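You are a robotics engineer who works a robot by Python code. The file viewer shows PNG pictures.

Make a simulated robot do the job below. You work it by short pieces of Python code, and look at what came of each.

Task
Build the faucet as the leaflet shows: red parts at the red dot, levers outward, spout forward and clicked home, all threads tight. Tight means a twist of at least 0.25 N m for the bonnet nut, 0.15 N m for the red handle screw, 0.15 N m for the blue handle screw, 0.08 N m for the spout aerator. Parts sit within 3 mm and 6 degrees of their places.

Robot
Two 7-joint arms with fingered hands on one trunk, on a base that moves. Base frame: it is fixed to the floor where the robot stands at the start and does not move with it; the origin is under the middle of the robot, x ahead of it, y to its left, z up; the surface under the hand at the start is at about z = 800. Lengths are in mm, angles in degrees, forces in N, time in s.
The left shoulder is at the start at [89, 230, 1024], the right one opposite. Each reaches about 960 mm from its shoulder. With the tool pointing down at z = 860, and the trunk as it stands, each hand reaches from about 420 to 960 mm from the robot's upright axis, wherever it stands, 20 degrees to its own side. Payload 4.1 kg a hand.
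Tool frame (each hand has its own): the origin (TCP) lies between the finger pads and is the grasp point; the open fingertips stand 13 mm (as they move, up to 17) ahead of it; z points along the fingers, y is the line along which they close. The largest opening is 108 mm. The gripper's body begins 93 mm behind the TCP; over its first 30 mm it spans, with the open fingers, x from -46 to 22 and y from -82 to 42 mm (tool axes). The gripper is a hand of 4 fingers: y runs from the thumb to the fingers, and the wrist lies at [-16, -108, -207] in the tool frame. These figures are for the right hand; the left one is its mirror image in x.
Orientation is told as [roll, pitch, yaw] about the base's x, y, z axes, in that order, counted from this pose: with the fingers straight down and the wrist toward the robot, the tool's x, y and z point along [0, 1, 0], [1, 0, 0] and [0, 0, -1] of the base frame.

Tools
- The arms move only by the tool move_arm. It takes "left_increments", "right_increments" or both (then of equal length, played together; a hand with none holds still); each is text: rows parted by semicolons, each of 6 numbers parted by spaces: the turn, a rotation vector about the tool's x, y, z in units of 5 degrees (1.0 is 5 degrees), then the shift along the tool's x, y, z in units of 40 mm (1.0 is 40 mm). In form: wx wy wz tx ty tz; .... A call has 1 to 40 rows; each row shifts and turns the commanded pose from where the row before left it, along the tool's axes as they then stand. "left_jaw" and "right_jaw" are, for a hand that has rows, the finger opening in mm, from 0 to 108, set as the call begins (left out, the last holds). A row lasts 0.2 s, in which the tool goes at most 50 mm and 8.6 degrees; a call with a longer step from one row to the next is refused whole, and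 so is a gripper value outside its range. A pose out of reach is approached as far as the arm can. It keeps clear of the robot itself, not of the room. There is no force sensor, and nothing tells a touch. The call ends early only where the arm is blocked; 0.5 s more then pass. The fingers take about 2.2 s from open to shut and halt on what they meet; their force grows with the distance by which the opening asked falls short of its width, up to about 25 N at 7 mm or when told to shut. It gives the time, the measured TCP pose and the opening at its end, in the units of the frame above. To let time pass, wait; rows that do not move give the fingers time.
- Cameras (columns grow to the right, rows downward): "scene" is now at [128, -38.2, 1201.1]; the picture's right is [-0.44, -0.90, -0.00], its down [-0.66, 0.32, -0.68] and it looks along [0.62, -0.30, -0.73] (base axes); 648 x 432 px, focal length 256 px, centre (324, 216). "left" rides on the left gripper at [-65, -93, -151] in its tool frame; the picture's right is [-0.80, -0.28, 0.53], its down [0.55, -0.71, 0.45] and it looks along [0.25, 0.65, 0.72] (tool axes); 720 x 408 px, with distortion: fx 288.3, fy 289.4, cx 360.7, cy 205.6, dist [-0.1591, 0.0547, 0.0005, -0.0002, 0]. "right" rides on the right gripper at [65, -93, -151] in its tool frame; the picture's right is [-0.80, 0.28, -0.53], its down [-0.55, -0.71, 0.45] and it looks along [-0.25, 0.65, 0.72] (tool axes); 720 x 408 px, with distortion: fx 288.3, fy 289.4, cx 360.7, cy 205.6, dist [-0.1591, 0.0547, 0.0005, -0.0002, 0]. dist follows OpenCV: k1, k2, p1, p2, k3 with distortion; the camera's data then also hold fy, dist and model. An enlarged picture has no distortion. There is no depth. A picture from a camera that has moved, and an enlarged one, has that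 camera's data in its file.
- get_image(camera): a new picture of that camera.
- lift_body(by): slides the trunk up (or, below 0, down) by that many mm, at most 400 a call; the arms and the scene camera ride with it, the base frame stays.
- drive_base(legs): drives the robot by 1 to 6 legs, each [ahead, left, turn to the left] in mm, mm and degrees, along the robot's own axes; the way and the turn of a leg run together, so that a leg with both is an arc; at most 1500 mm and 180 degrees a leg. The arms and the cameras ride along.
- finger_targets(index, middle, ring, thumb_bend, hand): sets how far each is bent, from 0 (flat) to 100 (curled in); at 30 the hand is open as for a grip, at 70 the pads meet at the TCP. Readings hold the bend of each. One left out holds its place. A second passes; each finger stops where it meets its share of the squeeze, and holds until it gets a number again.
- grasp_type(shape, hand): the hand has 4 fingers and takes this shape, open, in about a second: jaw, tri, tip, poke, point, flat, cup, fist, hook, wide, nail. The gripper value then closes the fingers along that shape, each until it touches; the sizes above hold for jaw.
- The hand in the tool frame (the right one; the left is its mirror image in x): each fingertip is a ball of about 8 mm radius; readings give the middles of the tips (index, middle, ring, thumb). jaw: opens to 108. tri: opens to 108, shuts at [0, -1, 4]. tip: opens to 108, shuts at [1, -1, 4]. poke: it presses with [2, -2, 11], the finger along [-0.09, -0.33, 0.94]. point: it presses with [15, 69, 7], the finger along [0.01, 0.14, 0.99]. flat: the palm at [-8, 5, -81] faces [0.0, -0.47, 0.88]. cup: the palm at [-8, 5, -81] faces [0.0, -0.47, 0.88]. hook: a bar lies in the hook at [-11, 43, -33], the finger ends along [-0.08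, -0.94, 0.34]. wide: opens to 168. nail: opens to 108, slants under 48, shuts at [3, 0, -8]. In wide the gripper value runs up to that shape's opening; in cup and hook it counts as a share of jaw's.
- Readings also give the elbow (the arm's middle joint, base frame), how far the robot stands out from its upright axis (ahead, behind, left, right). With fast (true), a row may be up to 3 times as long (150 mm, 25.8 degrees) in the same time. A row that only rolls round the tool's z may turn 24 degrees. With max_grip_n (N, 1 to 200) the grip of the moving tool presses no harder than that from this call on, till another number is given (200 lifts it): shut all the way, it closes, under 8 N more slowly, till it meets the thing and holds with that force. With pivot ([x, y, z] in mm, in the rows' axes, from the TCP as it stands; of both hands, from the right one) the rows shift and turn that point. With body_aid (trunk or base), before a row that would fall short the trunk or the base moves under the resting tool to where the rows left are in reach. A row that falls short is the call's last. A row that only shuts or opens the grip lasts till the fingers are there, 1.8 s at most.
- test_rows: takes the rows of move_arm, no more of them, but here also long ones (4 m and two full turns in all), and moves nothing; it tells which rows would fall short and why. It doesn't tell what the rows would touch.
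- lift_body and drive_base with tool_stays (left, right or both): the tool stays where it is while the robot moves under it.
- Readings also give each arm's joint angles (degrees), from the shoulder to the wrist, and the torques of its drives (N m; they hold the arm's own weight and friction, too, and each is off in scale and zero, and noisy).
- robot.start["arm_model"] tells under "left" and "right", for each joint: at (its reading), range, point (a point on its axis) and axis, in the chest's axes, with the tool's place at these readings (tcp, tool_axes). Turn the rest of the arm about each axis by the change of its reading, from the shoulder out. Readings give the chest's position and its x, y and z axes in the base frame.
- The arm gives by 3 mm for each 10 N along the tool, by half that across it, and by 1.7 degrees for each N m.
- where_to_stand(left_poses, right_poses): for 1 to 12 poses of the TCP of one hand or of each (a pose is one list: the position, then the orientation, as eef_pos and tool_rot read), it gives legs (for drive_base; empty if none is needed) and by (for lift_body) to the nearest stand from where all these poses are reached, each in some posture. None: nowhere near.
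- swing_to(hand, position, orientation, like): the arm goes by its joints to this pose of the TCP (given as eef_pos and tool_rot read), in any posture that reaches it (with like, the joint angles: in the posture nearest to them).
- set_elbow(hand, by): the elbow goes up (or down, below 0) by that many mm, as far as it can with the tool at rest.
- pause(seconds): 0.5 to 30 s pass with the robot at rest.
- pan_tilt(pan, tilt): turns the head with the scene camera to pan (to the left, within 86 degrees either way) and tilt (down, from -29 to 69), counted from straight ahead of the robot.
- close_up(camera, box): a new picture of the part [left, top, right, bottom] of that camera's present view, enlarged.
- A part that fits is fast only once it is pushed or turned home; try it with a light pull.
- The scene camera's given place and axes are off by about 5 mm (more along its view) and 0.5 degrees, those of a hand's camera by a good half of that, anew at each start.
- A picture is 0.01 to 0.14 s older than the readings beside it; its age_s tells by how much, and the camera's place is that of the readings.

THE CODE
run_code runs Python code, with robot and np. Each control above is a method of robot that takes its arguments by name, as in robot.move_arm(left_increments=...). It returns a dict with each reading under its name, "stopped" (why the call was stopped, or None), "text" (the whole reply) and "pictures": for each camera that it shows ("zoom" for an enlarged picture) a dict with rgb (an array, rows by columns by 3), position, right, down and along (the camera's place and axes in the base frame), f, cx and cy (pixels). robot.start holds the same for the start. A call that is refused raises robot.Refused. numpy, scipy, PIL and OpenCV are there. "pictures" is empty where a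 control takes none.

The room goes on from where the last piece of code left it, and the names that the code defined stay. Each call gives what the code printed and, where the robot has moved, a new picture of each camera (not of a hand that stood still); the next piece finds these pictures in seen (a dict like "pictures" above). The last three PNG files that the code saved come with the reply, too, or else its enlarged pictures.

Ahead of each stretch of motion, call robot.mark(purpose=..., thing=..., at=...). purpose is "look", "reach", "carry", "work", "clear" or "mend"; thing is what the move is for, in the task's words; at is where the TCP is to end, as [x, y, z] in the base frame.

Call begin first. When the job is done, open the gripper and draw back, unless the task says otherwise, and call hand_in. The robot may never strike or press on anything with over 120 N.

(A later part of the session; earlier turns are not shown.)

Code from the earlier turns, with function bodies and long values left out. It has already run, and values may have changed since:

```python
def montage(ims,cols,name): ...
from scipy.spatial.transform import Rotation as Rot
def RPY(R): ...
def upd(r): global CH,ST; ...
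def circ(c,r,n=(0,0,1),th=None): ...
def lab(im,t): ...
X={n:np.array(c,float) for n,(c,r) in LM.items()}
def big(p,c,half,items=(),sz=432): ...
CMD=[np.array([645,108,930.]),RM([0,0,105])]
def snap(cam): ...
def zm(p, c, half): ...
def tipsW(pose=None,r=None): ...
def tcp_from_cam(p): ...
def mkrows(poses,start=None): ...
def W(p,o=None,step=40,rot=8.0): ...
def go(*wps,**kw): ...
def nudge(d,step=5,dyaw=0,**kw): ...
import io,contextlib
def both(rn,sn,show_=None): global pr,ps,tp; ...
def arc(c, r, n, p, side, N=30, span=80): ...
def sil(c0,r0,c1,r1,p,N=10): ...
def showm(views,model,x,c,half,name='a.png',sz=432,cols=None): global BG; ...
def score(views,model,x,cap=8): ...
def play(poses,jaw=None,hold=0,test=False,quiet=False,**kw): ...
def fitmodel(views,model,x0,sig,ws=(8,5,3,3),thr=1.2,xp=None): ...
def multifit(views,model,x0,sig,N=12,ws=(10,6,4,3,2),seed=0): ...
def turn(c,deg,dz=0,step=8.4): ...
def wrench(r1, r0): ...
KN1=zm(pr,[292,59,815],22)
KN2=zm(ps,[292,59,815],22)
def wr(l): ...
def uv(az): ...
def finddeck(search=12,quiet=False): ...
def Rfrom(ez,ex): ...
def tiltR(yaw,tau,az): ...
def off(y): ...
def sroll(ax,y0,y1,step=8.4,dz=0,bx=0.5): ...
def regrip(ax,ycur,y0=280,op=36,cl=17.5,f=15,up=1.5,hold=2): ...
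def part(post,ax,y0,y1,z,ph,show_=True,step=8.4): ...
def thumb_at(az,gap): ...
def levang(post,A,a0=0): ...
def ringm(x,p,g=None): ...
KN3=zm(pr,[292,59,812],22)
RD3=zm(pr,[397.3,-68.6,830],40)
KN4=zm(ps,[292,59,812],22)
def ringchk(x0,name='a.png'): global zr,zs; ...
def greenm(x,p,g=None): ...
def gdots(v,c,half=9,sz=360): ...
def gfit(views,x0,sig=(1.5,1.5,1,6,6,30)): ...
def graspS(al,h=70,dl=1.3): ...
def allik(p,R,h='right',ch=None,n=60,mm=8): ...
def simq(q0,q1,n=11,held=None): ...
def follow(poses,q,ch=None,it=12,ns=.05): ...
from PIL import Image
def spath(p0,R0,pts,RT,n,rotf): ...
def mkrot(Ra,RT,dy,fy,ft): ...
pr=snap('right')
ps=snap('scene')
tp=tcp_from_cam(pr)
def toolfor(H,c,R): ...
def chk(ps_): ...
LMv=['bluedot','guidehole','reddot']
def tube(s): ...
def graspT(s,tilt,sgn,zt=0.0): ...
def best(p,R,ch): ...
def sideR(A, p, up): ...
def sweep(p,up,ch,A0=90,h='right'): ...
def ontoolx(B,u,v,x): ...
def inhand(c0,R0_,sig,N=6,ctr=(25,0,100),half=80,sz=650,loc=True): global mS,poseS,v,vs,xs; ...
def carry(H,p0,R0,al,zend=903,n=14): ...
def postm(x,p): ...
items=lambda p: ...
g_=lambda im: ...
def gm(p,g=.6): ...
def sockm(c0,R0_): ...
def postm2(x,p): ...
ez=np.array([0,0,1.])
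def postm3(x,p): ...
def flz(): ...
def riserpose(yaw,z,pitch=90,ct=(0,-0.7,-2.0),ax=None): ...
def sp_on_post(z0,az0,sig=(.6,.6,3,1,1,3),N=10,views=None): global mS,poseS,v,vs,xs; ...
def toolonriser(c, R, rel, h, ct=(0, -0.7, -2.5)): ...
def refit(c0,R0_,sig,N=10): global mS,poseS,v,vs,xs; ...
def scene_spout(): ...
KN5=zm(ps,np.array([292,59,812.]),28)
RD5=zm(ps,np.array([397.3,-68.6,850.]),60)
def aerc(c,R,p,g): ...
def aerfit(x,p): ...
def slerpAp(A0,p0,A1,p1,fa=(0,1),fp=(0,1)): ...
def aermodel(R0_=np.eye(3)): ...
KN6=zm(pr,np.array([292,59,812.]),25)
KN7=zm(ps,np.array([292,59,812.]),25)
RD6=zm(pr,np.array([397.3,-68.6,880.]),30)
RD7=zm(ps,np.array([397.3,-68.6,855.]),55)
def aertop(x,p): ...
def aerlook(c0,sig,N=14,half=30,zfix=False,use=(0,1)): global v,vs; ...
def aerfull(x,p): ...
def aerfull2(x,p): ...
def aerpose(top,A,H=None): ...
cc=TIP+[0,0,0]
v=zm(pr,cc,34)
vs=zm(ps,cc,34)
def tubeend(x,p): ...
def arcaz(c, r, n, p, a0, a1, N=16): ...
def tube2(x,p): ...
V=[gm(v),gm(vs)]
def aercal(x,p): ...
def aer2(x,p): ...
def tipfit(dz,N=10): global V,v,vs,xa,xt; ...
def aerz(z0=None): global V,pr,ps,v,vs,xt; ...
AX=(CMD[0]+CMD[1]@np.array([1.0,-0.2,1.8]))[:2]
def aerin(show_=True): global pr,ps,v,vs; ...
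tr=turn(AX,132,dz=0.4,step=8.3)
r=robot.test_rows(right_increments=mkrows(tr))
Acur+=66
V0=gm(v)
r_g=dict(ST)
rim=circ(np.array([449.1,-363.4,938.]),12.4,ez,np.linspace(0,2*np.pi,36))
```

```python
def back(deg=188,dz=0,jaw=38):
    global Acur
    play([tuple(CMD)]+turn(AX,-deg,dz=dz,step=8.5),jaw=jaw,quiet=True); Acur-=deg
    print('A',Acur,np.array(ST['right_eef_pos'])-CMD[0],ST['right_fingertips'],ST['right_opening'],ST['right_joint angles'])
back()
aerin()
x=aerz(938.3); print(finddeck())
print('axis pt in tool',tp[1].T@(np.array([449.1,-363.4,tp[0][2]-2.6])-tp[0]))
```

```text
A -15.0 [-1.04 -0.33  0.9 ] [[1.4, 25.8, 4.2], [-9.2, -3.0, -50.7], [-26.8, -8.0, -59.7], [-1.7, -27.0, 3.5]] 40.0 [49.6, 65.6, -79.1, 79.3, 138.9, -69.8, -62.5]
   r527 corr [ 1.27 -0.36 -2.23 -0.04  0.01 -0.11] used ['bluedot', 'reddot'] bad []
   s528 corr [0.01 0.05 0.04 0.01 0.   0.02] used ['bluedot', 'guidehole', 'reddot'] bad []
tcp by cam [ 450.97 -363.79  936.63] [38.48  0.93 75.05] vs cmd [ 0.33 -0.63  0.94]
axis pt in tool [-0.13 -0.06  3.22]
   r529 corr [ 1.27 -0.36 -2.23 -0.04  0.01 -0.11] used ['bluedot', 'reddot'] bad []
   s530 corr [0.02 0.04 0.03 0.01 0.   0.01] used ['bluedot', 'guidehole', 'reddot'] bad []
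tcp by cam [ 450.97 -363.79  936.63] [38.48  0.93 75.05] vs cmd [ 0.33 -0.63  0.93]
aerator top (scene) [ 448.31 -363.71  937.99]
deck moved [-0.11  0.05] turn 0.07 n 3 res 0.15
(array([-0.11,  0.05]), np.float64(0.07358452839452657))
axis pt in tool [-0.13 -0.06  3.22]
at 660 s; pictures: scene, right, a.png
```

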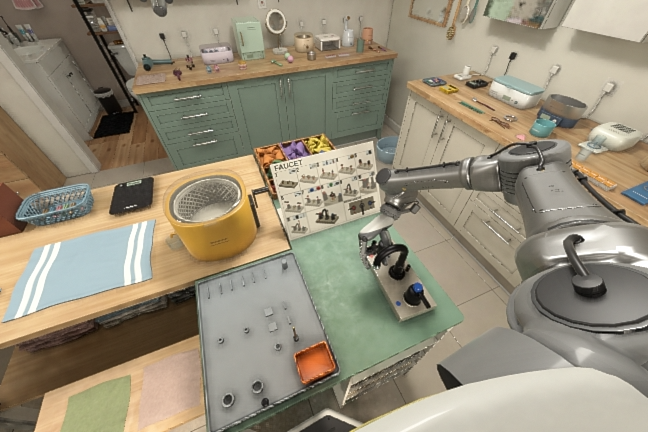

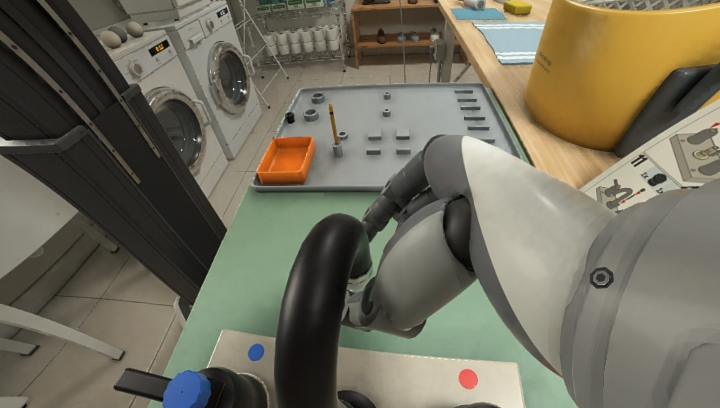

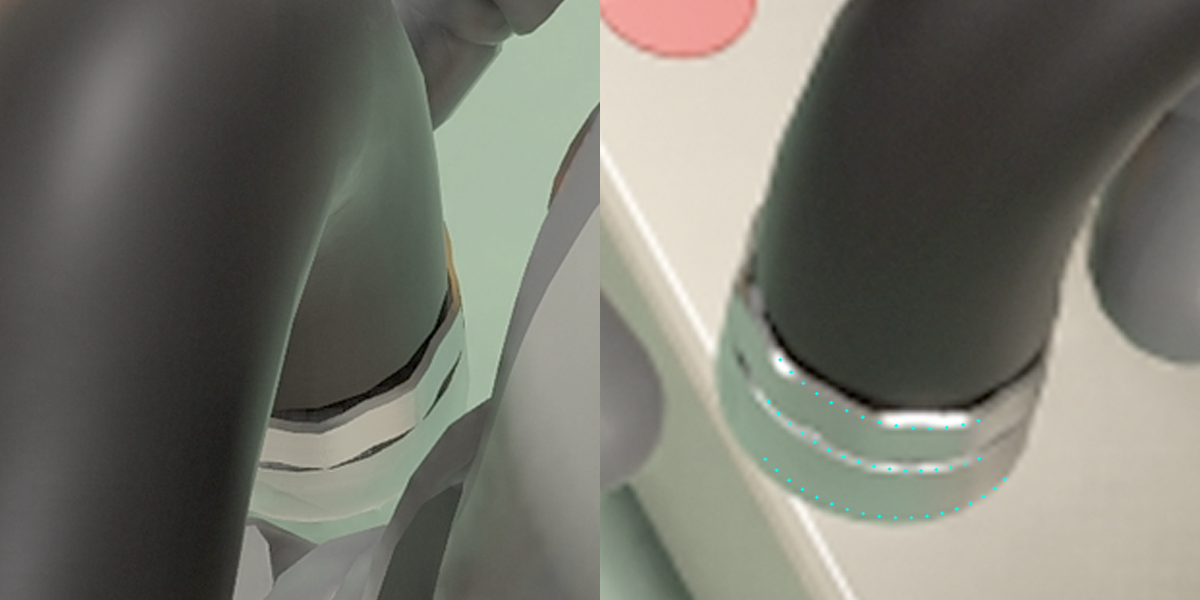

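```python
TILES=[]
def handtile(label):
    global pr
    pr=snap('right'); t=tcp_from_cam(pr); c_=t[0]+t[1]@np.array([1.5,0,2.5]); w=gm(zm(pr,c_,22)); TILES.append(lab(big(w,c_,19,[],sz=400)['img'],label))
def fwd(parts=(94,94),jaw=18,grip=7,dz=0.5):
    global Acur,TILES
    TILES=[]
    play([],hold=1,jaw=jaw,max_grip_n=grip,quiet=True); print('grip',ST['right_opening'],ST['right_fingertips'][0],ST['right_fingertips'][3]); handtile('A %d'%Acur)
    for d in parts:
        play(turn(AX,d,dz=dz*d/188,step=8.5),quiet=True); Acur+=d
        print('A',Acur,wr(ST)[1],wr(ST)[0],np.array(ST['right_eef_pos'])-CMD[0],ST['right_fingertips'][0],ST['right_fingertips'][3],ST['right_opening']); handtile('A %d'%Acur)
    montage(TILES,len(TILES),'a.png')
fwd(dz=0)
```

```text
grip 24.4 [1.6, 17.6, 4.1] [-1.1, -19.3, 3.1]
A 79.0 [-3.18  0.13  0.01  0.11] [ 0.14  0.8  -0.03] [0.59 0.18 1.6 ] [0.5, 18.2, 3.6] [-1.2, -19.1, 2.9] 22.2
A 173.0 [ 0.32 -0.37  0.    0.15] [-0.09  0.05  0.12] [-0.54  0.26  2.2 ] [0.5, 18.2, 3.6] [-1.2, -19.1, 2.9] 23.7
at 667 s; pictures: scene, right, a.png
```

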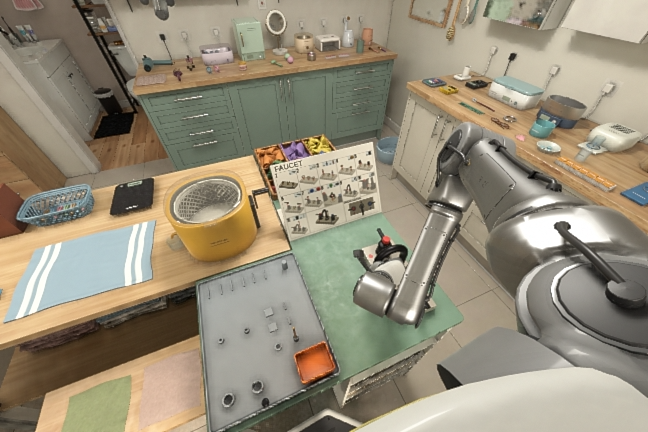

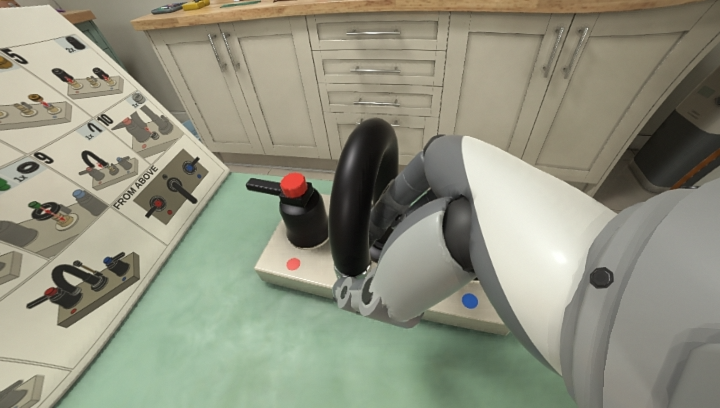

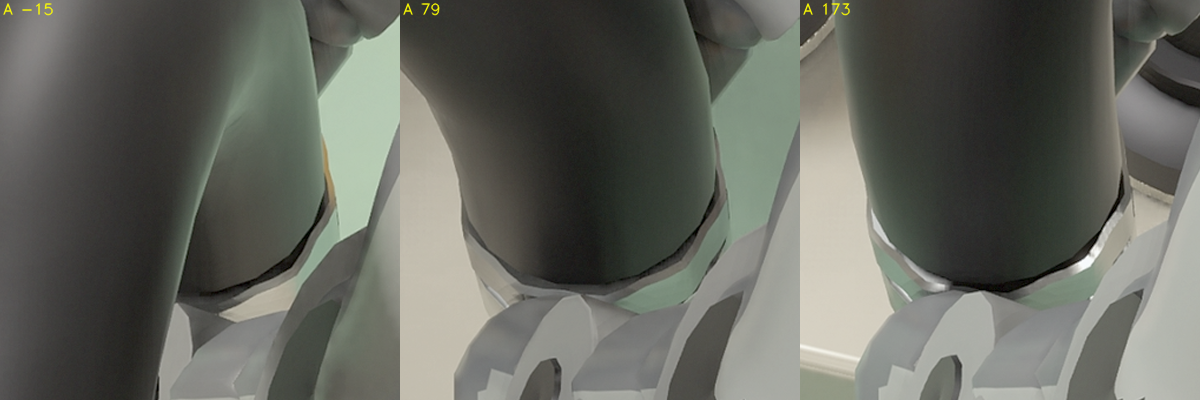

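```python
back()
x=aerz(938.3); im0=big(V[1],cc,22,[],sz=400)['img']
fwd(dz=0.4)
montage([im0]+TILES,4,'a.png')
```

```text
A -15.0 [-0.24 -0.13  1.4 ] [[-0.3, 26.5, 4.6], [-10.8, -4.3, -51.1], [-26.8, -8.5, -59.8], [-1.2, -26.5, 3.6]] 39.2 [48.6, 65.2, -77.9, 78.8, 138.3, -70.1, -62.8]
   r535 corr [1.38 0.43 0.04 0.02 0.07 0.01] used ['bluedot', 'reddot'] bad []
   s536 corr [ 0.03  0.03 -0.01  0.   -0.    0.01] used ['bluedot', 'guidehole'] bad []
tcp by cam [ 450.6  -363.13  937.14] [38.33  0.52 75.1 ] vs cmd [-0.04  0.04  1.44]
aerator top (scene) [ 448.61 -363.38  937.62]
grip 26.9 [1.4, 17.0, 2.9] [-1.5, -21.3, 1.9]
A 79.0 [-3.29 -0.85  0.01  0.07] [-0.09  0.81 -0.08] [-0.51  0.88  0.1 ] [0.5, 17.3, 4.6] [-0.2, -19.7, 2.8] 21.4
A 173.0 [-0.09 -3.23  0.03  0.08] [-0.62  0.42  0.02] [-1.14 -0.04  1.1 ] [0.8, 19.5, 4.5] [-0.6, -17.9, 2.1] 23.7
at 681 s; pictures: scene, a.png
```

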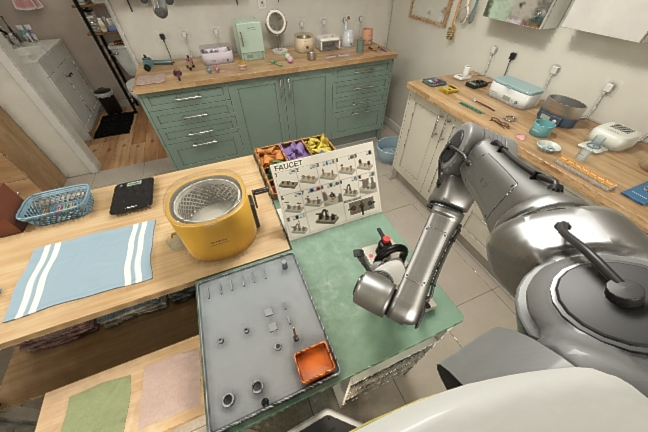

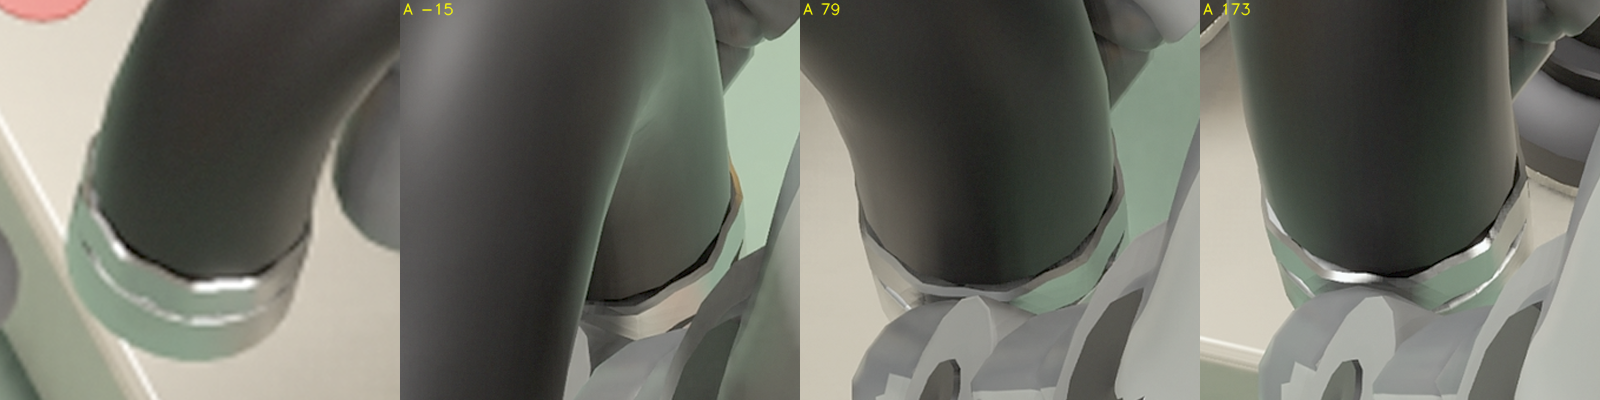

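```python
back()
x=aerz(938.5); im0=big(V[1],cc,22,[],sz=400)['img']
fwd(dz=0.4)
montage([im0]+TILES,4,'a.png')
```

```text
A -15.0 [0.56 1.47 1.1 ] [[-0.3, 26.2, 4.3], [-8.8, -3.5, -52.3], [-27.0, -8.2, -60.0], [-1.7, -26.7, 3.9]] 39.2 [47.4, 65.2, -75.8, 79.1, 137.3, -70.5, -62.0]
   r540 corr [ 1.06 -0.84 -1.36 -0.04  0.04 -0.03] used ['bluedot', 'reddot'] bad []
   s541 corr [-0.03  0.01  0.    0.    0.02  0.02] used ['bluedot', 'guidehole', 'reddot'] bad []
tcp by cam [ 451.32 -362.34  936.71] [38.27  0.45 74.74] vs cmd [0.68 0.83 0.61]
aerator top (scene) [ 448.61 -363.44  938.49]
grip 21.2 [1.0, 16.7, 3.6] [-1.8, -19.6, 3.0]
A 79.0 [-1.77  0.95 -0.    0.17] [0.28 0.5  0.08] [0.09 1.28 0.1 ] [1.0, 16.7, 3.6] [-1.2, -18.5, 2.8] 21.3
A 173.0 [ 1.65 -4.44  0.02  0.12] [-1.11  0.27  0.1 ] [-2.04  0.86  0.6 ] [0.2, 19.5, 3.7] [-0.1, -17.6, 2.8] 24.4
at 694 s; pictures: scene, a.png
```

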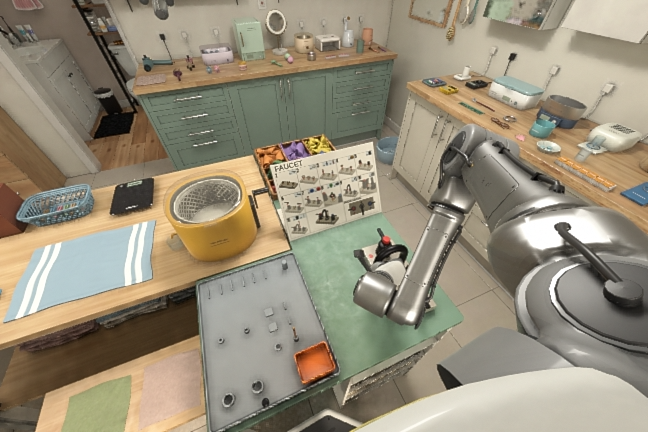

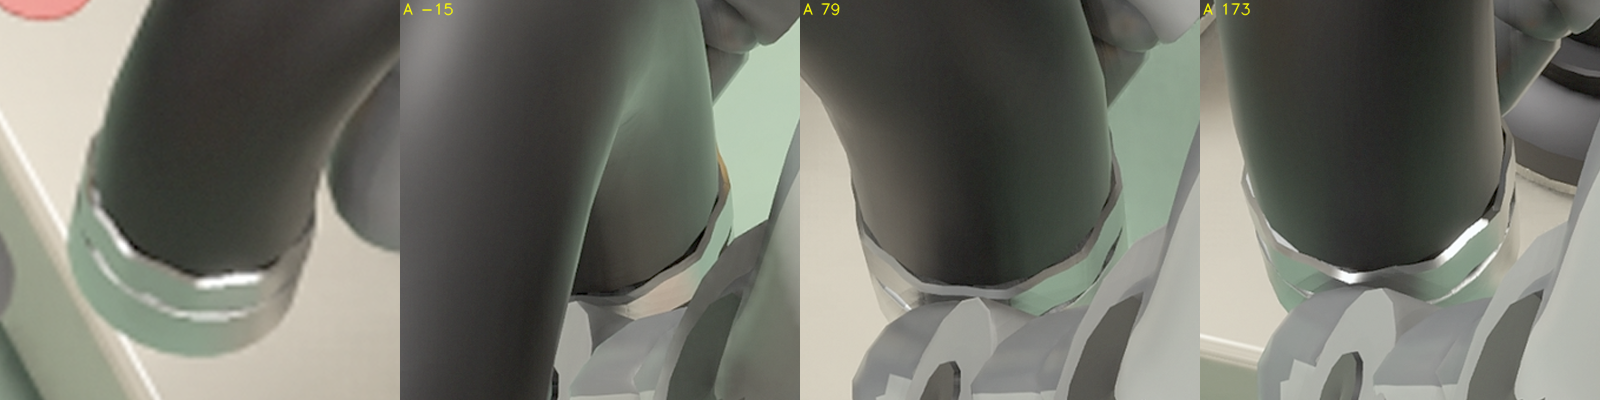

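```python
back(deg=119)
def phase(p,c,N=12):
    # azimuth (mod 30) of the knurl's corners from the rim as seen by the camera
    best=[]
    def m(x,p):
        top=np.array(x[:3]); u=p['position']-top; a0=np.degrees(np.arctan2(u[1],u[0])); t=np.linspace(a0-AR[0],a0+AR[1],60)
        d=np.abs((t-x[3]+15)%30-15)/15; r=x[4]-x[5]*np.sin(np.pi/2*d)
        P=np.c_[np.cos(np.radians(t)),np.sin(np.radians(t)),0*t]*r[:,None]
        return [top-[0,0,.55]+P,top+P*(1-.5/12.5)]
    for ph in np.arange(0,30,3.):
        with contextlib.redirect_stdout(io.StringIO()): x=fitmodel([p],m,[*c,ph,12.75,.6],[.7,.7,.7,3,.05,.05],ws=(6,4,3,2))
        best.append((score([p],m,x),x))
    best.sort(key=lambda a:-a[0]); x=best[0][1]; print('phase %.1f'%(x[3]%30),x[:3],[(round(s,2),round(xx[3]%30,1)) for s,xx in best[:4]])
    return x,big(p,np.array(c),19,[np.concatenate(m(x,p))],sz=600)['img']
AR=(70,75)
both(LMv,LMv); ca=np.array([449.1,-363.4,939.2]); v=gm(zm(pr,ca,20))
x,im=phase(v,ca); montage([im,big(v,ca,19,[],sz=600)['img']],2,'a.png')
c,R=None,None
print('axis pt in tool',tp[1].T@(np.array([449.1,-363.4,tp[0][2]-2.6])-tp[0])); print(finddeck())
```

```text
A 54.0 [-0.1   1.72  0.2 ] [[-0.6, 27.7, 4.2], [-8.4, -4.1, -51.5], [-26.9, -6.8, -60.6], [-2.5, -27.7, 3.0]] 39.5 [62.6, 49.3, -93.7, 84.1, 113.9, -93.7, -88.9]
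   r545 corr [ 0.79  1.49 -1.6   0.02  0.02 -0.11] used ['bluedot', 'guidehole'] bad []
   s546 corr [0.01 0.05 0.05 0.01 0.   0.02] used ['bluedot', 'guidehole', 'reddot'] bad []
tcp by cam [ 450.84 -359.03  936.63] [ 37.65   0.69 143.75] vs cmd [1.14 2.19 0.14]
phase 12.8 [ 448.9  -363.16  939.2 ] [(np.float64(5.42), np.float64(12.8)), (np.float64(5.41), np.float64(15.2)), (np.float64(5.38), np.float64(17.4)), (np.float64(5.32), np.float64(11.8))]
axis pt in tool [ 2.01 -1.15  4.85]
deck moved [-0.15  0.08] turn 0.09 n 3 res 0.10
(array([-0.15,  0.08]), np.float64(0.09379782502705264))
at 698 s; pictures: scene, right, a.png
```

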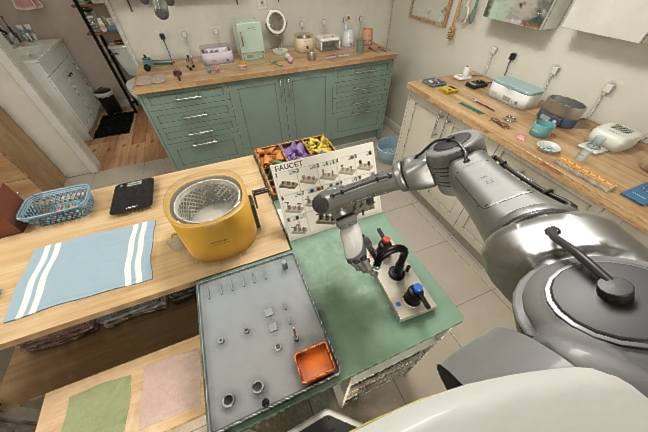

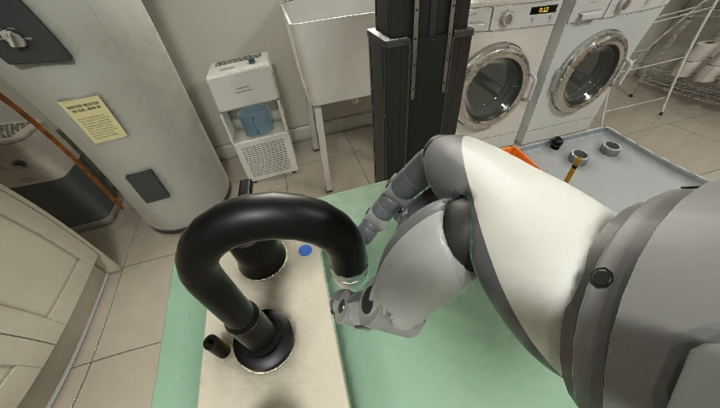

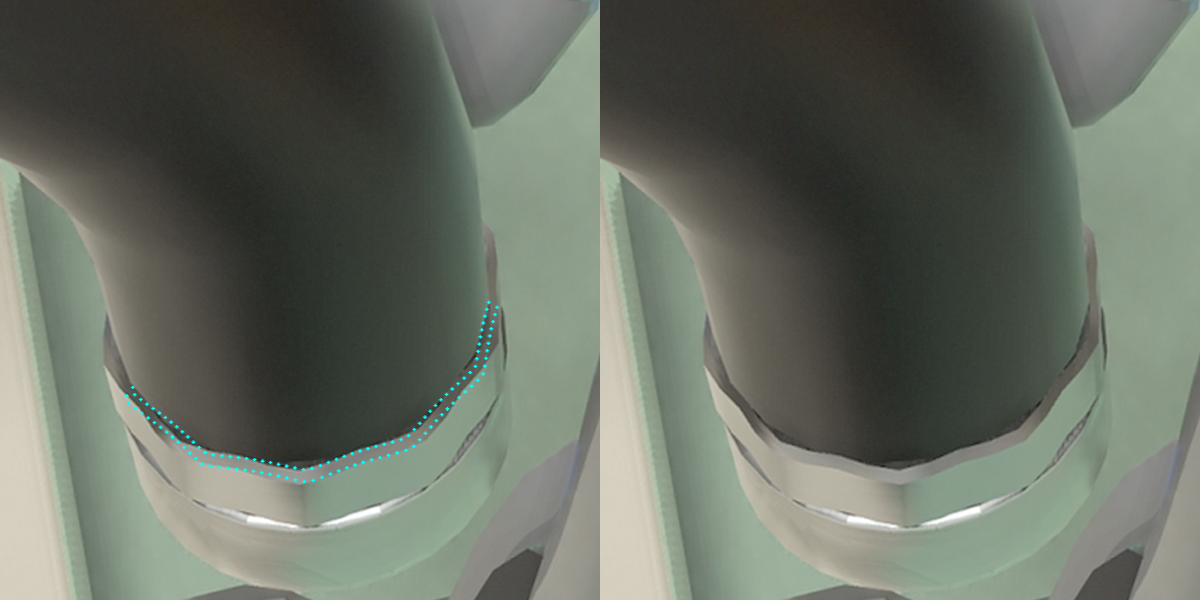

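```python
def phase(p,c,rng=((-80,80),),ph0=None):
    best=[]
    def m(x,p):
        top=np.array(x[:3]); u=p['position']-top; a0=np.degrees(np.arctan2(u[1],u[0])); L=[]
        for lo,hi in rng:
            t=np.linspace(a0+lo,a0+hi,int((hi-lo)/2.5)); d=np.abs((t-x[3]+18)%36-18)/18; r=x[4]-x[5]*np.sin(np.pi/2*d)
            P=np.c_[np.cos(np.radians(t)),np.sin(np.radians(t)),0*t]*r[:,None]; L+=[top-[0,0,.55]+P,top+P*(1-.5/12.5)]
        return L
    for ph in np.arange(0,36,3.):
        with contextlib.redirect_stdout(io.StringIO()): x=fitmodel([p],m,[*c,ph,12.8,.75],[.7,.7,.7,3,.05,.05],ws=(6,4,3,2))
        best.append((score([p],m,x),x))
    best.sort(key=lambda a:-a[0]); x=best[0][1]; print('phase %.1f'%(x[3]%36),x[:3],[(round(float(s),2),round(float(xx[3]%36),1)) for s,xx in best[:4]])
    return x,big(p,np.array(c),19,[np.concatenate(m(x,p))],sz=450)['img']
x0,im0=phase(v,ca); IM=[im0]
go(W(CMD[0]-2.2*uv(54)+[0,0,0.2],None),quiet=True)
AX2=(CMD[0]+CMD[1]@np.array([0.2,-0.9,3.2]))[:2]
play([],hold=1,jaw=15,max_grip_n=14,quiet=True); print('grip',ST['right_opening'],ST['right_fingertips'][0],ST['right_fingertips'][3])
def chkph():
    both(LMv,LMv); w=gm(zm(pr,ca,20)); x,im=phase(w,ca,((-80,-25),(5,80))); IM.append(im); print('   hand yaw',RPY(tp[1])[2],'wr',wr(ST)[1],'tq',ST['right_joint torques'][4:],ST['right_fingertips'][0],ST['right_fingertips'][3]); montage(IM[-4:],min(4,len(IM)),'a.png')
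chkph()
play(turn(AX2,16,step=6),quiet=True); Acur+=16; chkph()
```

```text
phase 17.0 [ 449.4  -363.34  940.14] [(6.77, 17.0), (6.76, 17.1), (6.75, 17.3), (6.73, 17.6)]
grip 24.5 [1.0, 16.5, 2.7] [-1.3, -19.6, 2.5]
   r548 corr [ 1.    1.55  0.75 -0.01  0.09  0.02] used ['bluedot', 'guidehole'] bad []
   s549 corr [ 0.02  0.   -0.02  0.01  0.    0.01] used ['bluedot', 'guidehole', 'reddot'] bad []
tcp by cam [ 449.84 -361.09  936.33] [ 37.66   0.72 143.95] vs cmd [ 1.44  1.91 -0.36]
phase 17.3 [ 448.98 -363.61  940.32] [(7.08, 17.3), (7.04, 18.0), (6.97, 16.2), (6.06, 20.5)]
   hand yaw 143.95389563282404 wr [ 2.36  1.94 -0.02  0.18] tq [0.53, -1.09, 0.1] [1.0, 16.5, 2.7] [-1.3, -19.6, 2.5]
   r550 corr [ 0.62  0.4  -0.53 -0.03  0.02 -0.02] used ['guidehole'] bad []
   s551 corr [ 0.04 -0.02 -0.03  0.   -0.    0.  ] used ['bluedot', 'guidehole'] bad []
tcp by cam [ 449.09 -360.59  937.4 ] [ 37.45   1.17 159.46] vs cmd [1.34 2.36 0.7 ]
phase 23.9 [ 449.12 -363.1   940.58] [(7.07, 23.9), (7.06, 23.7), (7.01, 22.9), (4.72, 15.1)]
   hand yaw 159.46058452148088 wr [ 1.63  2.24 -0.02 -0.01] tq [0.48, -1.11, -0.08] [-0.8, 15.7, 3.1] [-1.2, -18.4, 2.8]
at 701 s; pictures: scene, right, a.png
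```

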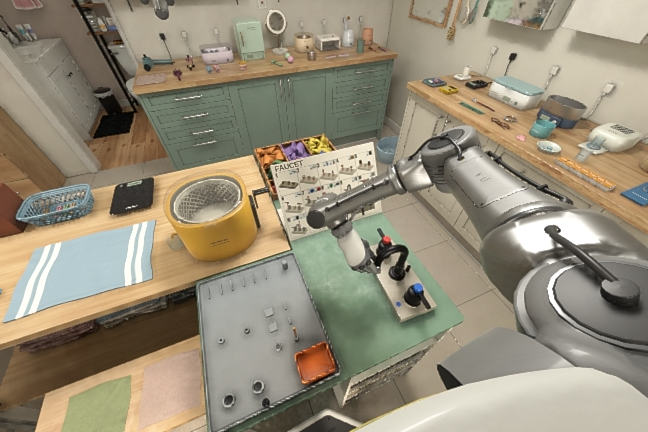

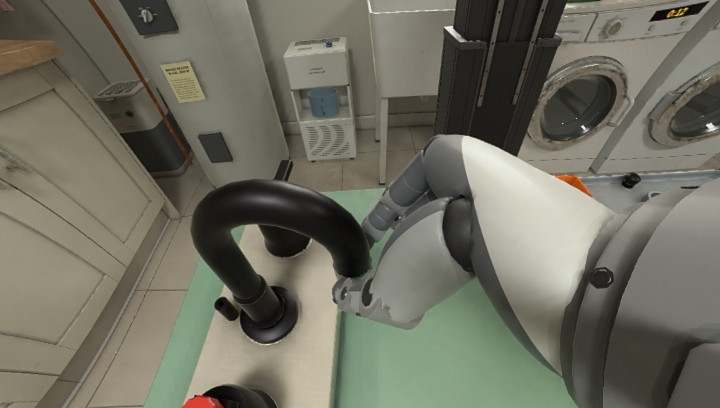

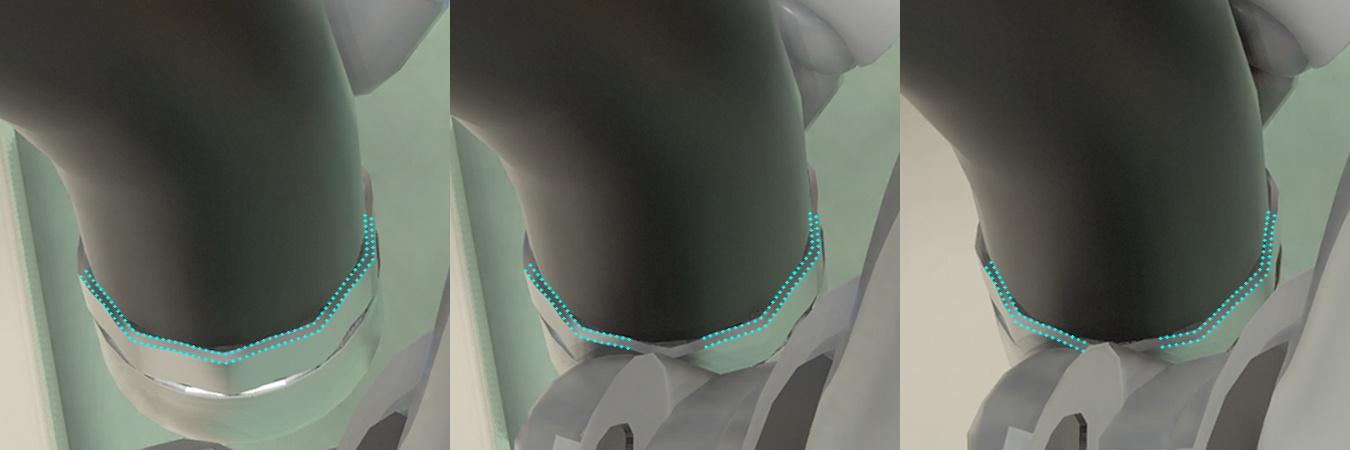

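```python
play(turn(AX2,12,step=6),quiet=True); Acur+=12; chkph()
c,R=scene_spout(); montage(IM[-3:],3,'b.png'); print(finddeck())
```

```text
r552 corr [ 0.45  0.94 -0.84 -0.03  0.04 -0.02] used ['guidehole'] bad []
   s553 corr [0.   0.02 0.01 0.   0.   0.01] used ['bluedot', 'guidehole'] bad []
tcp by cam [ 447.86 -361.44  936.38] [ 37.72   0.79 171.6 ] vs cmd [ 0.58  1.6  -0.32]
phase 29.1 [ 448.95 -363.48  940.22] [(6.8, 29.1), (6.77, 29.3), (6.68, 30.5), (6.17, 32.2)]
   hand yaw 171.60420504371422 wr [-0.43  2.23 -0.01 -0.08] tq [0.45, -0.73, -0.21] [-0.8, 15.7, 3.1] [-1.4, -20.3, 2.9]
scene: spout [ 436.89 -452.55  847.4    -0.15    0.1    82.52]
deck moved [-0.02  0.03] turn 0.04 n 2 res 0.03
(array([-0.02,  0.03]), np.float64(0.044866592438101004))
at 702 s; pictures: scene, right, a.png, b.png
```

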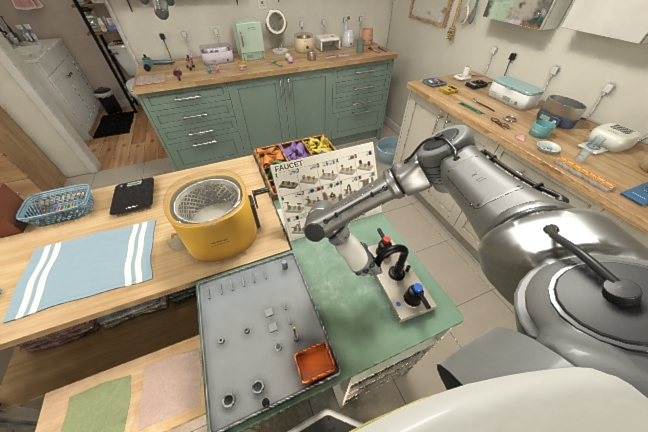

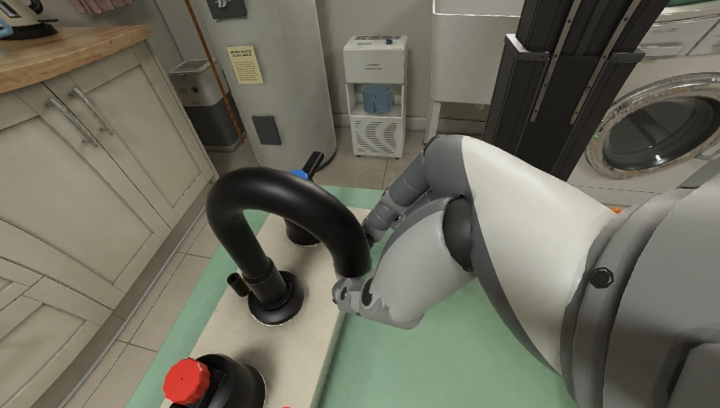

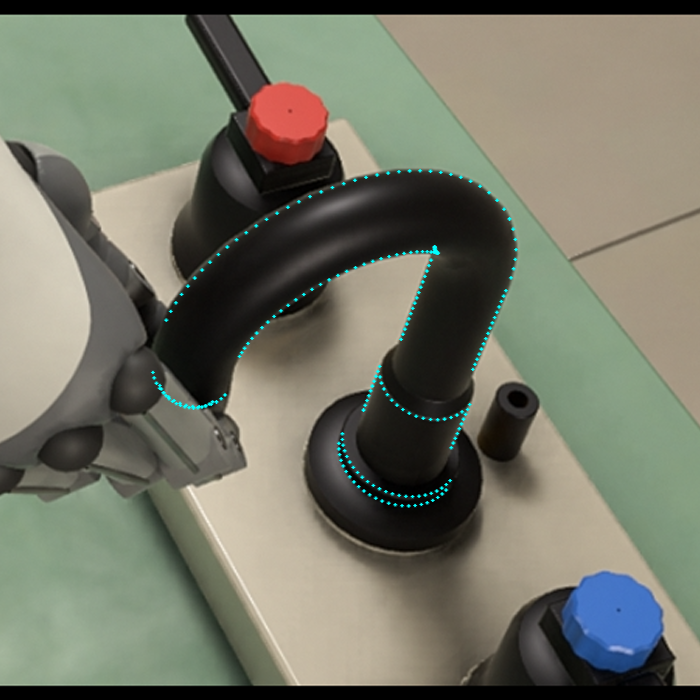

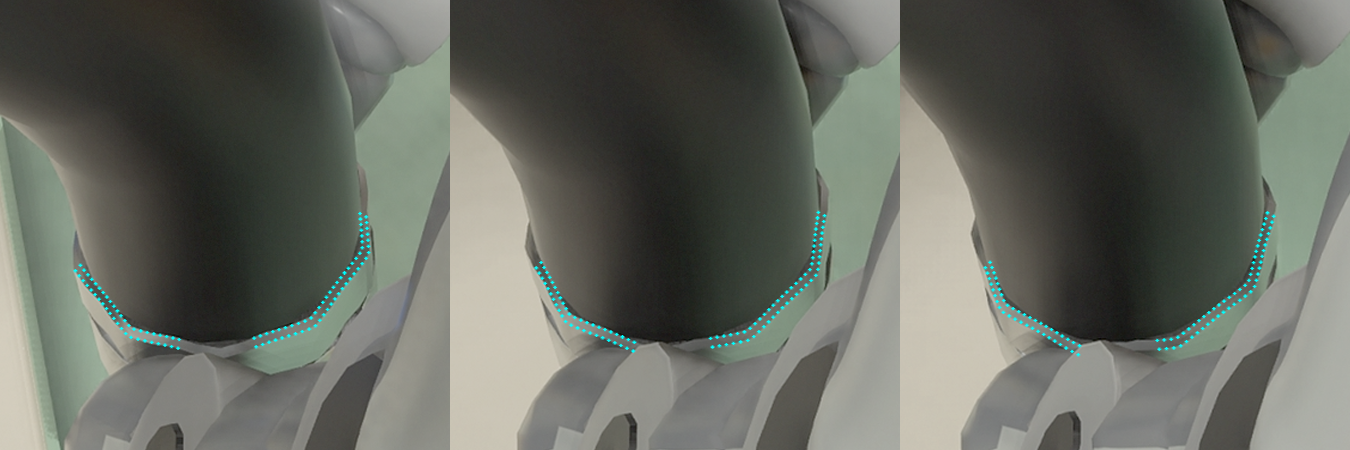

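```python
ck=np.array([292,59,812.])
KS=[KN1,KN2,KN3,KN4,KN5,KN6,KN7]
for p in KS: print(p['position'].round(0))
BG=[big(gm(p),ck,20,[],sz=350) for p in KS]
montage([b['img'] for b in BG],4,'a.png')
cr=np.array([397.3,-68.6,852.])
RS=[RD3,RD5,RD7]
for p in RS: print(p['position'].round(0))
BR=[big(p,cr,58,[],sz=500) for p in RS]+[big(RD6,np.array([397.3,-68.6,888.]),22,[],sz=500)]
montage([b['img'] for b in BR],2,'b.png')
```

```text
[418. -33. 994.]
[ 135.  -30. 1576.]
[ 564. -137.  990.]
[ 135.  -31. 1467.]
[ 134.  -34. 1467.]
[ 459.  -38. 1015.]
[ 135.  -30. 1607.]
[ 564. -137.  990.]
[ 134.  -34. 1467.]
[ 135.  -30. 1607.]
at 702 s; pictures: a.png, b.png
```

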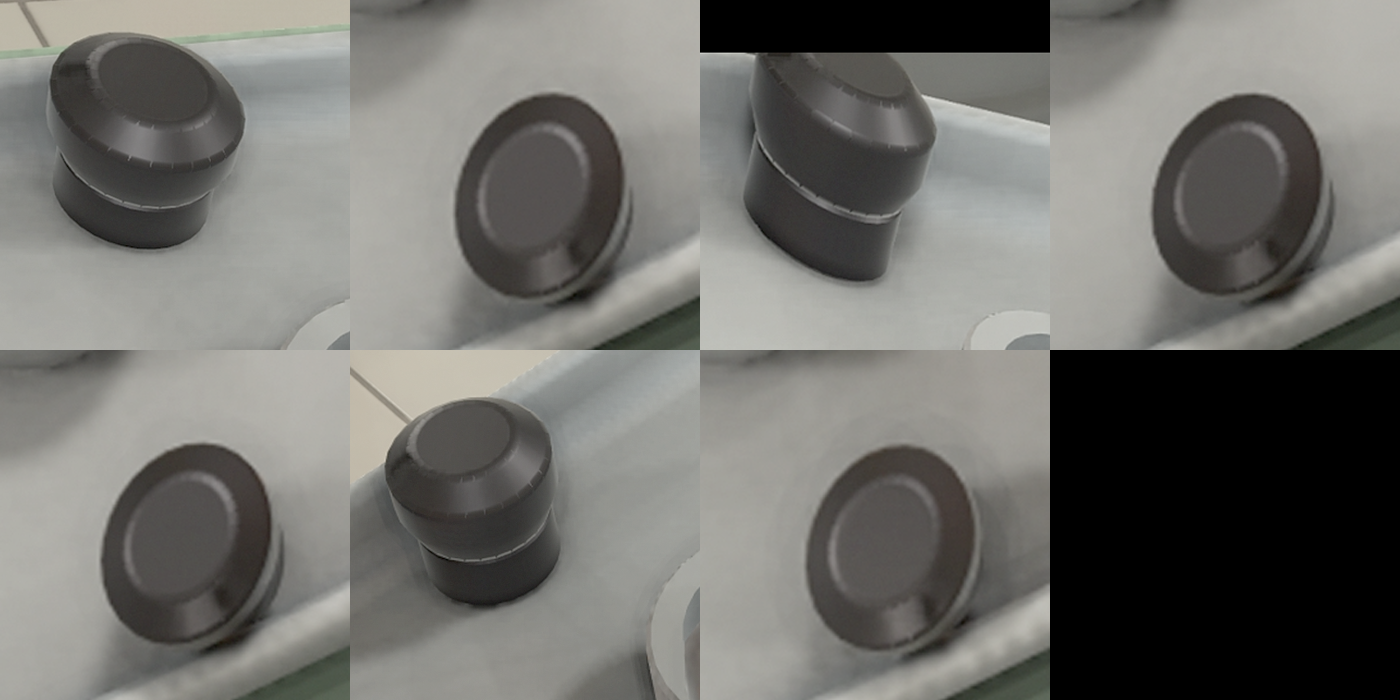

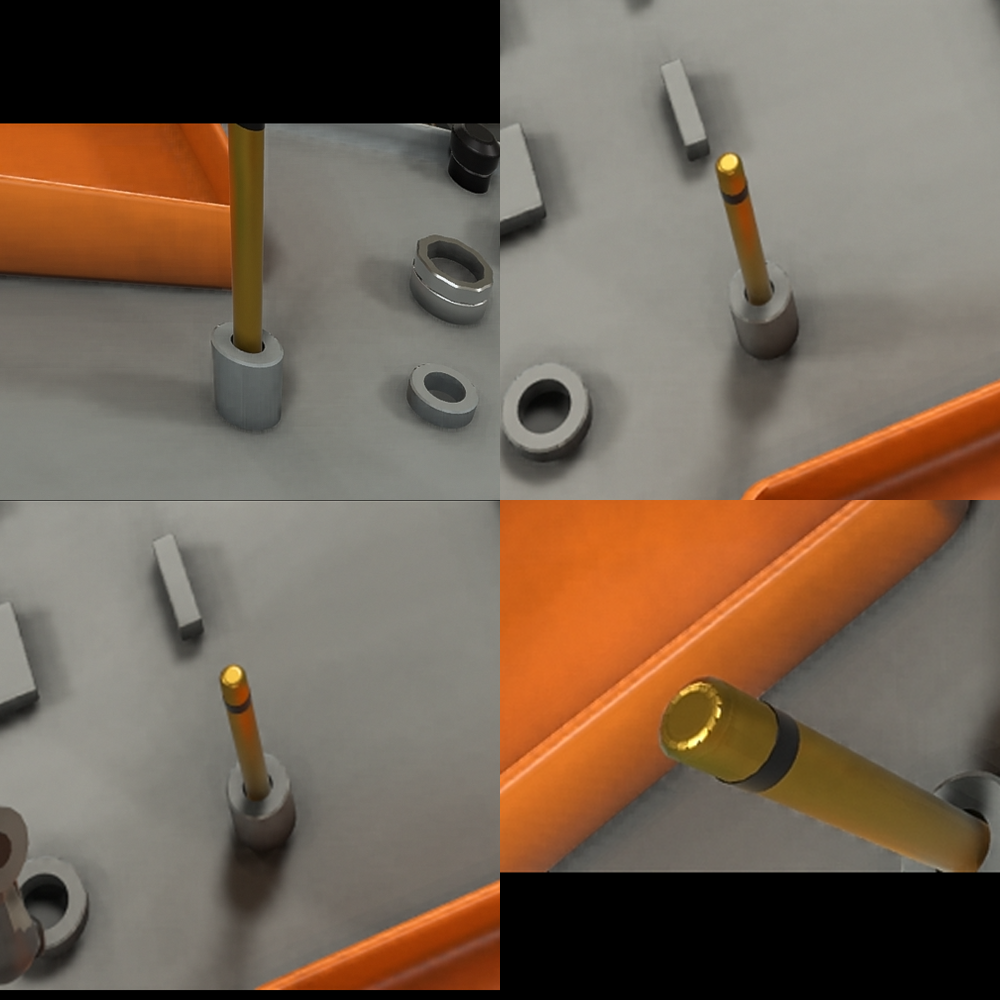

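```python
G=X['guidehole'].copy(); ROD=np.array([397.3,-68.6,897.8])
for A in (-20,0,20,40):
    print('rod pick A',A,[(round(m),q.round(0).tolist(),e.round(0).tolist()) for q,m,e in allik(ROD-[0,0,14],sideR(A,10,1),n=60,mm=8)][:3])
for A in (-5,15,35):
    print('knob pick A',A,[(round(m),q.round(0).tolist(),e.round(0).tolist()) for q,m,e in allik(np.array([290,60,822.]),sideR(A,10,1),n=60,mm=8)][:3])
print('place',[(round(m),q.round(0).tolist(),e.round(0).tolist()) for q,m,e in allik(G+[0,0,70],sideR(-50,10,1),n=60,mm=8)][:4])
Rr=sideR(5,10,1); hvr=ROD+[0,0,20]
A0=Acur
pts=[CMD[0]+22*uv(A0),CMD[0]+75*uv(A0)+[0,0,8],np.array([425,-160,950.]),np.array([402,-85,938.]),hvr]
def rotf(s):
    a=np.clip((s-.2)/.72,0,1); R1=sideR(A0+(5-A0)*a,38+(10-38)*a,1); D=Rot.from_matrix(sideR(A0,38,1).T@CMD[1]).as_rotvec()
    return R1@Rot.from_rotvec(D*(1-a)).as_matrix()
ps_=[tuple(CMD)]+spath(CMD[0],CMD[1],pts,Rr,14,rotf); chk(ps_)
for (p,R_),(q,ok,m,e) in zip(ps_,follow(ps_,np.array(ST['right_joint angles']),it=20)): print(p.round(0),RPY(R_).round(0),q.round(0),ok,round(m),e.round(0))
r=robot.test_rows(right_increments=mkrows(ps_)); print(r['text'])
```

```text
rod pick A -20 [(34, [5.0, 23.0, -24.0, 100.0, -125.0, 73.0, 138.0], [138.0, -379.0, 1052.0]), (29, [72.0, 42.0, -116.0, 103.0, -135.0, 8.0, -140.0], [432.0, -400.0, 1341.0]), (29, [53.0, 50.0, -108.0, 115.0, 19.0, -21.0, 48.0], [357.0, -471.0, 1265.0])]
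rod pick A 0 [(45, [19.0, 33.0, -43.0, 93.0, -107.0, 68.0, 127.0], [227.0, -423.0, 1101.0]), (29, [15.0, 31.0, -46.0, 115.0, 61.0, -74.0, -32.0], [201.0, -413.0, 1085.0]), (28, [50.0, 48.0, -93.0, 116.0, 67.0, -32.0, -11.0], [352.0, -464.0, 1246.0])]
rod pick A 20 [(58, [42.0, 40.0, -74.0, 86.0, -83.0, 57.0, 111.0], [337.0, -431.0, 1189.0]), (34, [26.0, 33.0, -53.0, 110.0, 74.0, -76.0, -47.0], [263.0, -415.0, 1116.0]), (34, [57.0, 43.0, -95.0, 110.0, 91.0, -39.0, -41.0], [392.0, -428.0, 1269.0])]
rod pick A 40 [(55, [53.0, 36.0, -89.0, 81.0, -71.0, 60.0, 93.0], [388.0, -394.0, 1227.0]), (39, [44.0, 36.0, -74.0, 105.0, 90.0, -69.0, -61.0], [355.0, -408.0, 1191.0])]
knob pick A -5 [(34, [49.0, 28.0, -113.0, 107.0, 15.0, -27.0, 46.0], [372.0, -352.0, 1177.0]), (34, [0.0, 12.0, -54.0, 110.0, 33.0, -71.0, -27.0], [94.0, -297.0, 1025.0]), (32, [7.0, 17.0, -46.0, 95.0, -132.0, 64.0, 137.0], [143.0, -326.0, 1036.0])]
knob pick A 15 [(44, [24.0, 21.0, -64.0, 87.0, -113.0, 60.0, 128.0], [253.0, -338.0, 1076.0]), (37, [14.0, 17.0, -62.0, 107.0, 49.0, -72.0, -36.0], [184.0, -319.0, 1044.0]), (31, [58.0, 23.0, -116.0, 106.0, 45.0, -21.0, 12.0], [411.0, -312.0, 1213.0])]
knob pick A 35 [(43, [46.0, 20.0, -91.0, 79.0, -87.0, 49.0, 113.0], [365.0, -303.0, 1151.0]), (42, [31.0, 19.0, -77.0, 102.0, 67.0, -67.0, -44.0], [291.0, -319.0, 1093.0]), (15, [81.0, 6.0, -132.0, 103.0, 98.0, -3.0, -31.0], [458.0, -168.0, 1316.0])]
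place [(63, [-3.0, 74.0, -30.0, 81.0, -54.0, 43.0, 108.0], [87.0, -604.0, 1284.0]), (53, [27.0, 88.0, -85.0, 91.0, -3.0, 25.0, 72.0], [157.0, -615.0, 1381.0]), (45, [-8.0, 50.0, 7.0, 78.0, -90.0, 70.0, 117.0], [59.0, -538.0, 1162.0]), (42, [9.0, 85.0, -45.0, 102.0, 119.0, -29.0, -48.0], [125.0, -618.0, 1357.0])]
max step 30.2 max rot 8.13
[ 447. -363.  937.] [ 38.   1. 172.] [  66.   47. -103.   96.  100.  -95.  -97.] True 20 [ 410. -433. 1324.]
[ 449. -352.  937.] [ 38.   1. 172.] [  67.   45. -103.   95.  102.  -95.  -96.] True 20 [ 416. -424. 1325.]
[ 451. -336.  937.] [ 38.   1. 172.] [  68.   43. -104.   95.  103.  -94.  -95.] True 21 [ 422. -412. 1325.]
[ 455. -316.  940.] [ 38.   1. 170.] [  69.   42. -103.   93.  105.  -94.  -94.] True 21 [ 429. -400. 1326.]
[ 458. -292.  944.] [ 35.   1. 163.] [  69.   42. -100.   91.  110.  -92.  -92.] True 23 [ 429. -400. 1327.]
[ 456. -266.  946.] [ 32.   1. 155.] [ 68.  42. -96.  91. 113. -90. -88.] True 25 [ 426. -404. 1325.]
[ 450. -238.  948.] [ 29.   1. 147.] [ 67.  43. -93.  92. 116. -86. -83.] True 29 [ 421. -412. 1321.]
[ 441. -209.  949.] [ 26.   0. 140.] [ 65.  45. -89.  95. 116. -81. -77.] True 34 [ 413. -423. 1315.]
[ 431. -181.  950.] [ 24.   0. 132.] [ 62.  46. -86.  99. 115. -75. -69.] True 40 [ 403. -435. 1308.]
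[ 423. -153.  950.] [ 21.   0. 125.] [ 60.  48. -83. 104. 112. -68. -62.] True 40 [ 393. -446. 1300.]
[ 415. -126.  948.] [ 18.   0. 117.] [ 57.  48. -82. 109. 107. -61. -53.] True 35 [ 382. -455. 1290.]
[ 407. -103.  943.] [ 15.   0. 109.] [ 55.  49. -82. 114.  99. -53. -43.] True 30 [ 372. -463. 1280.]
[402. -85. 938.] [ 12.   0. 102.] [ 52.  50. -82. 118.  88. -46. -31.] True 26 [ 359. -471. 1268.]
[399. -75. 928.] [10.  0. 95.] [ 48.  50. -83. 121.  75. -42. -19.] True 23 [ 343. -477. 1251.]
[397. -69. 918.] [10.  0. 95.] [ 46.  49. -82. 119.  74. -43. -19.] True 25 [ 341. -472. 1239.]
every row is in reach
right fingertips at the last pose, as now bent (base frame): [[396.0, -50.0, 917.0], [419.0, -68.0, 980.0], [437.0, -69.0, 985.0], [400.0, -86.0, 917.0]]
at 702 s; pictures: scene
```

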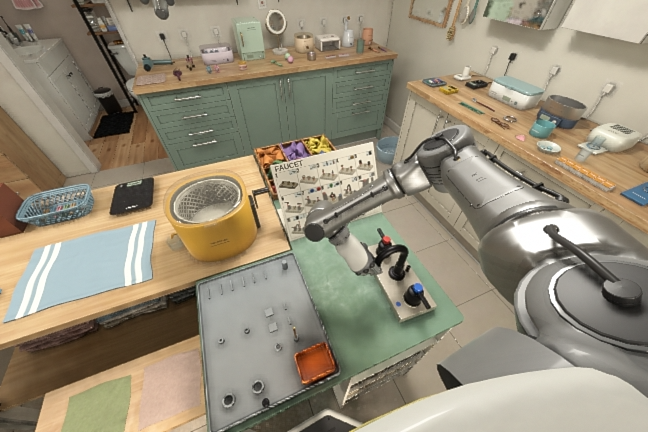

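```python
robot.mark(purpose='clear',thing='aerator',at=ps_[1][0].tolist())
play(ps_[:2],jaw=35,quiet=True)
both(LMv,LMv); w=gm(zm(pr,ca,20)); x,im=phase(w,ca); Image.fromarray(im).save('b.png')
robot.mark(purpose='reach',thing='lift rod',at=(ROD-[0,0,14]).tolist())
play(ps_[2:],jaw=22)
both(LMv,LMv)
def rodm(x,p):
    # x: top xyz, lean dx, dy per 100 mm downward
    top=np.array(x[:3]); n=np.array([-x[3],-x[4],100.]); n/=np.linalg.norm(n)
    return sil(top-RL[0]*n,RR,top-RL[1]*n,RR,p,22)+[arc(top-.2*n,2.35,n,p,-1,12,80),arc(top-BAND[0]*n,RR,n,p,1,8,55),arc(top-BAND[1]*n,RR,n,p,1,8,55)]
RR=3.0; RL=[7,66]; BAND=[13,17]
cr=ROD-[0,0,35]; v=zm(pr,cr,48); vs=zm(ps,cr,48)
def rodcal(x,p):
    global RR,BAND
    RR=x[5]; BAND=[x[6],x[7]]; return rodm(x,p)
xr=multifit([v,vs],rodcal,[*ROD,0,0,3,13,17],[1.5,1.5,1.5,2,2,.15,1.5,1.5],N=24)
showm([v,vs],rodcal,xr,cr,48,sz=700)
```

```text
r556 corr [ 0.37  0.69 -0.67 -0.03  0.03 -0.02] used ['guidehole'] bad []
   s557 corr [ 0.02  0.03 -0.01  0.    0.    0.01] used ['bluedot', 'guidehole', 'reddot'] bad []
tcp by cam [ 449.76 -348.95  937.59] [ 37.81   0.87 171.84] vs cmd [0.97 3.33 0.9 ]
phase 29.3 [ 449.13 -363.23  940.27] [(6.43, 29.3), (6.42, 29.2), (6.42, 28.9), (6.4, 29.6)]
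t 707.1 pos [399.2, -65.8, 919.2] rot [10.1, -0.2, 95.1] open 21.8 stop None
  q [53.3, 49.2, -90.9, 119.9, 73.4, -35.9, -15.6] elbow [360.4, -466.3, 1269.4] chest [5.7, -1.0, 1403.3]
  tips [[-0.1, 18.1, 4.2], [-8.9, -4.2, -50.9], [-26.7, -6.8, -60.7], [-1.1, -19.2, 3.8]] bend [61.0, 93.0, 95.0, 62.0] tq [14.41, 4.86, 7.75, 2.18, -0.51, 0.81, 0.03]
  cmd [397.3 -68.6 917.8] [10.  0. 95.] dev [1.9 2.8 1.4]
   s559 corr [ 0.05 -0.05 -0.05  0.    0.    0.  ] used ['bluedot', 'guidehole', 'reddot'] bad []
tcp by cam [396.26 -66.22 919.94] [10.15 -0.14 94.96] vs cmd [-1.04  2.38  2.14]
  score 7.06 [397.   -68.64 898.17  -1.88   0.75   2.87  13.39  13.6 ]
  score 6.96 [397.16 -68.54 897.9   -2.23   0.48   2.86  13.26  13.45]
at 707 s; pictures: scene, right, b.png, a.png
```

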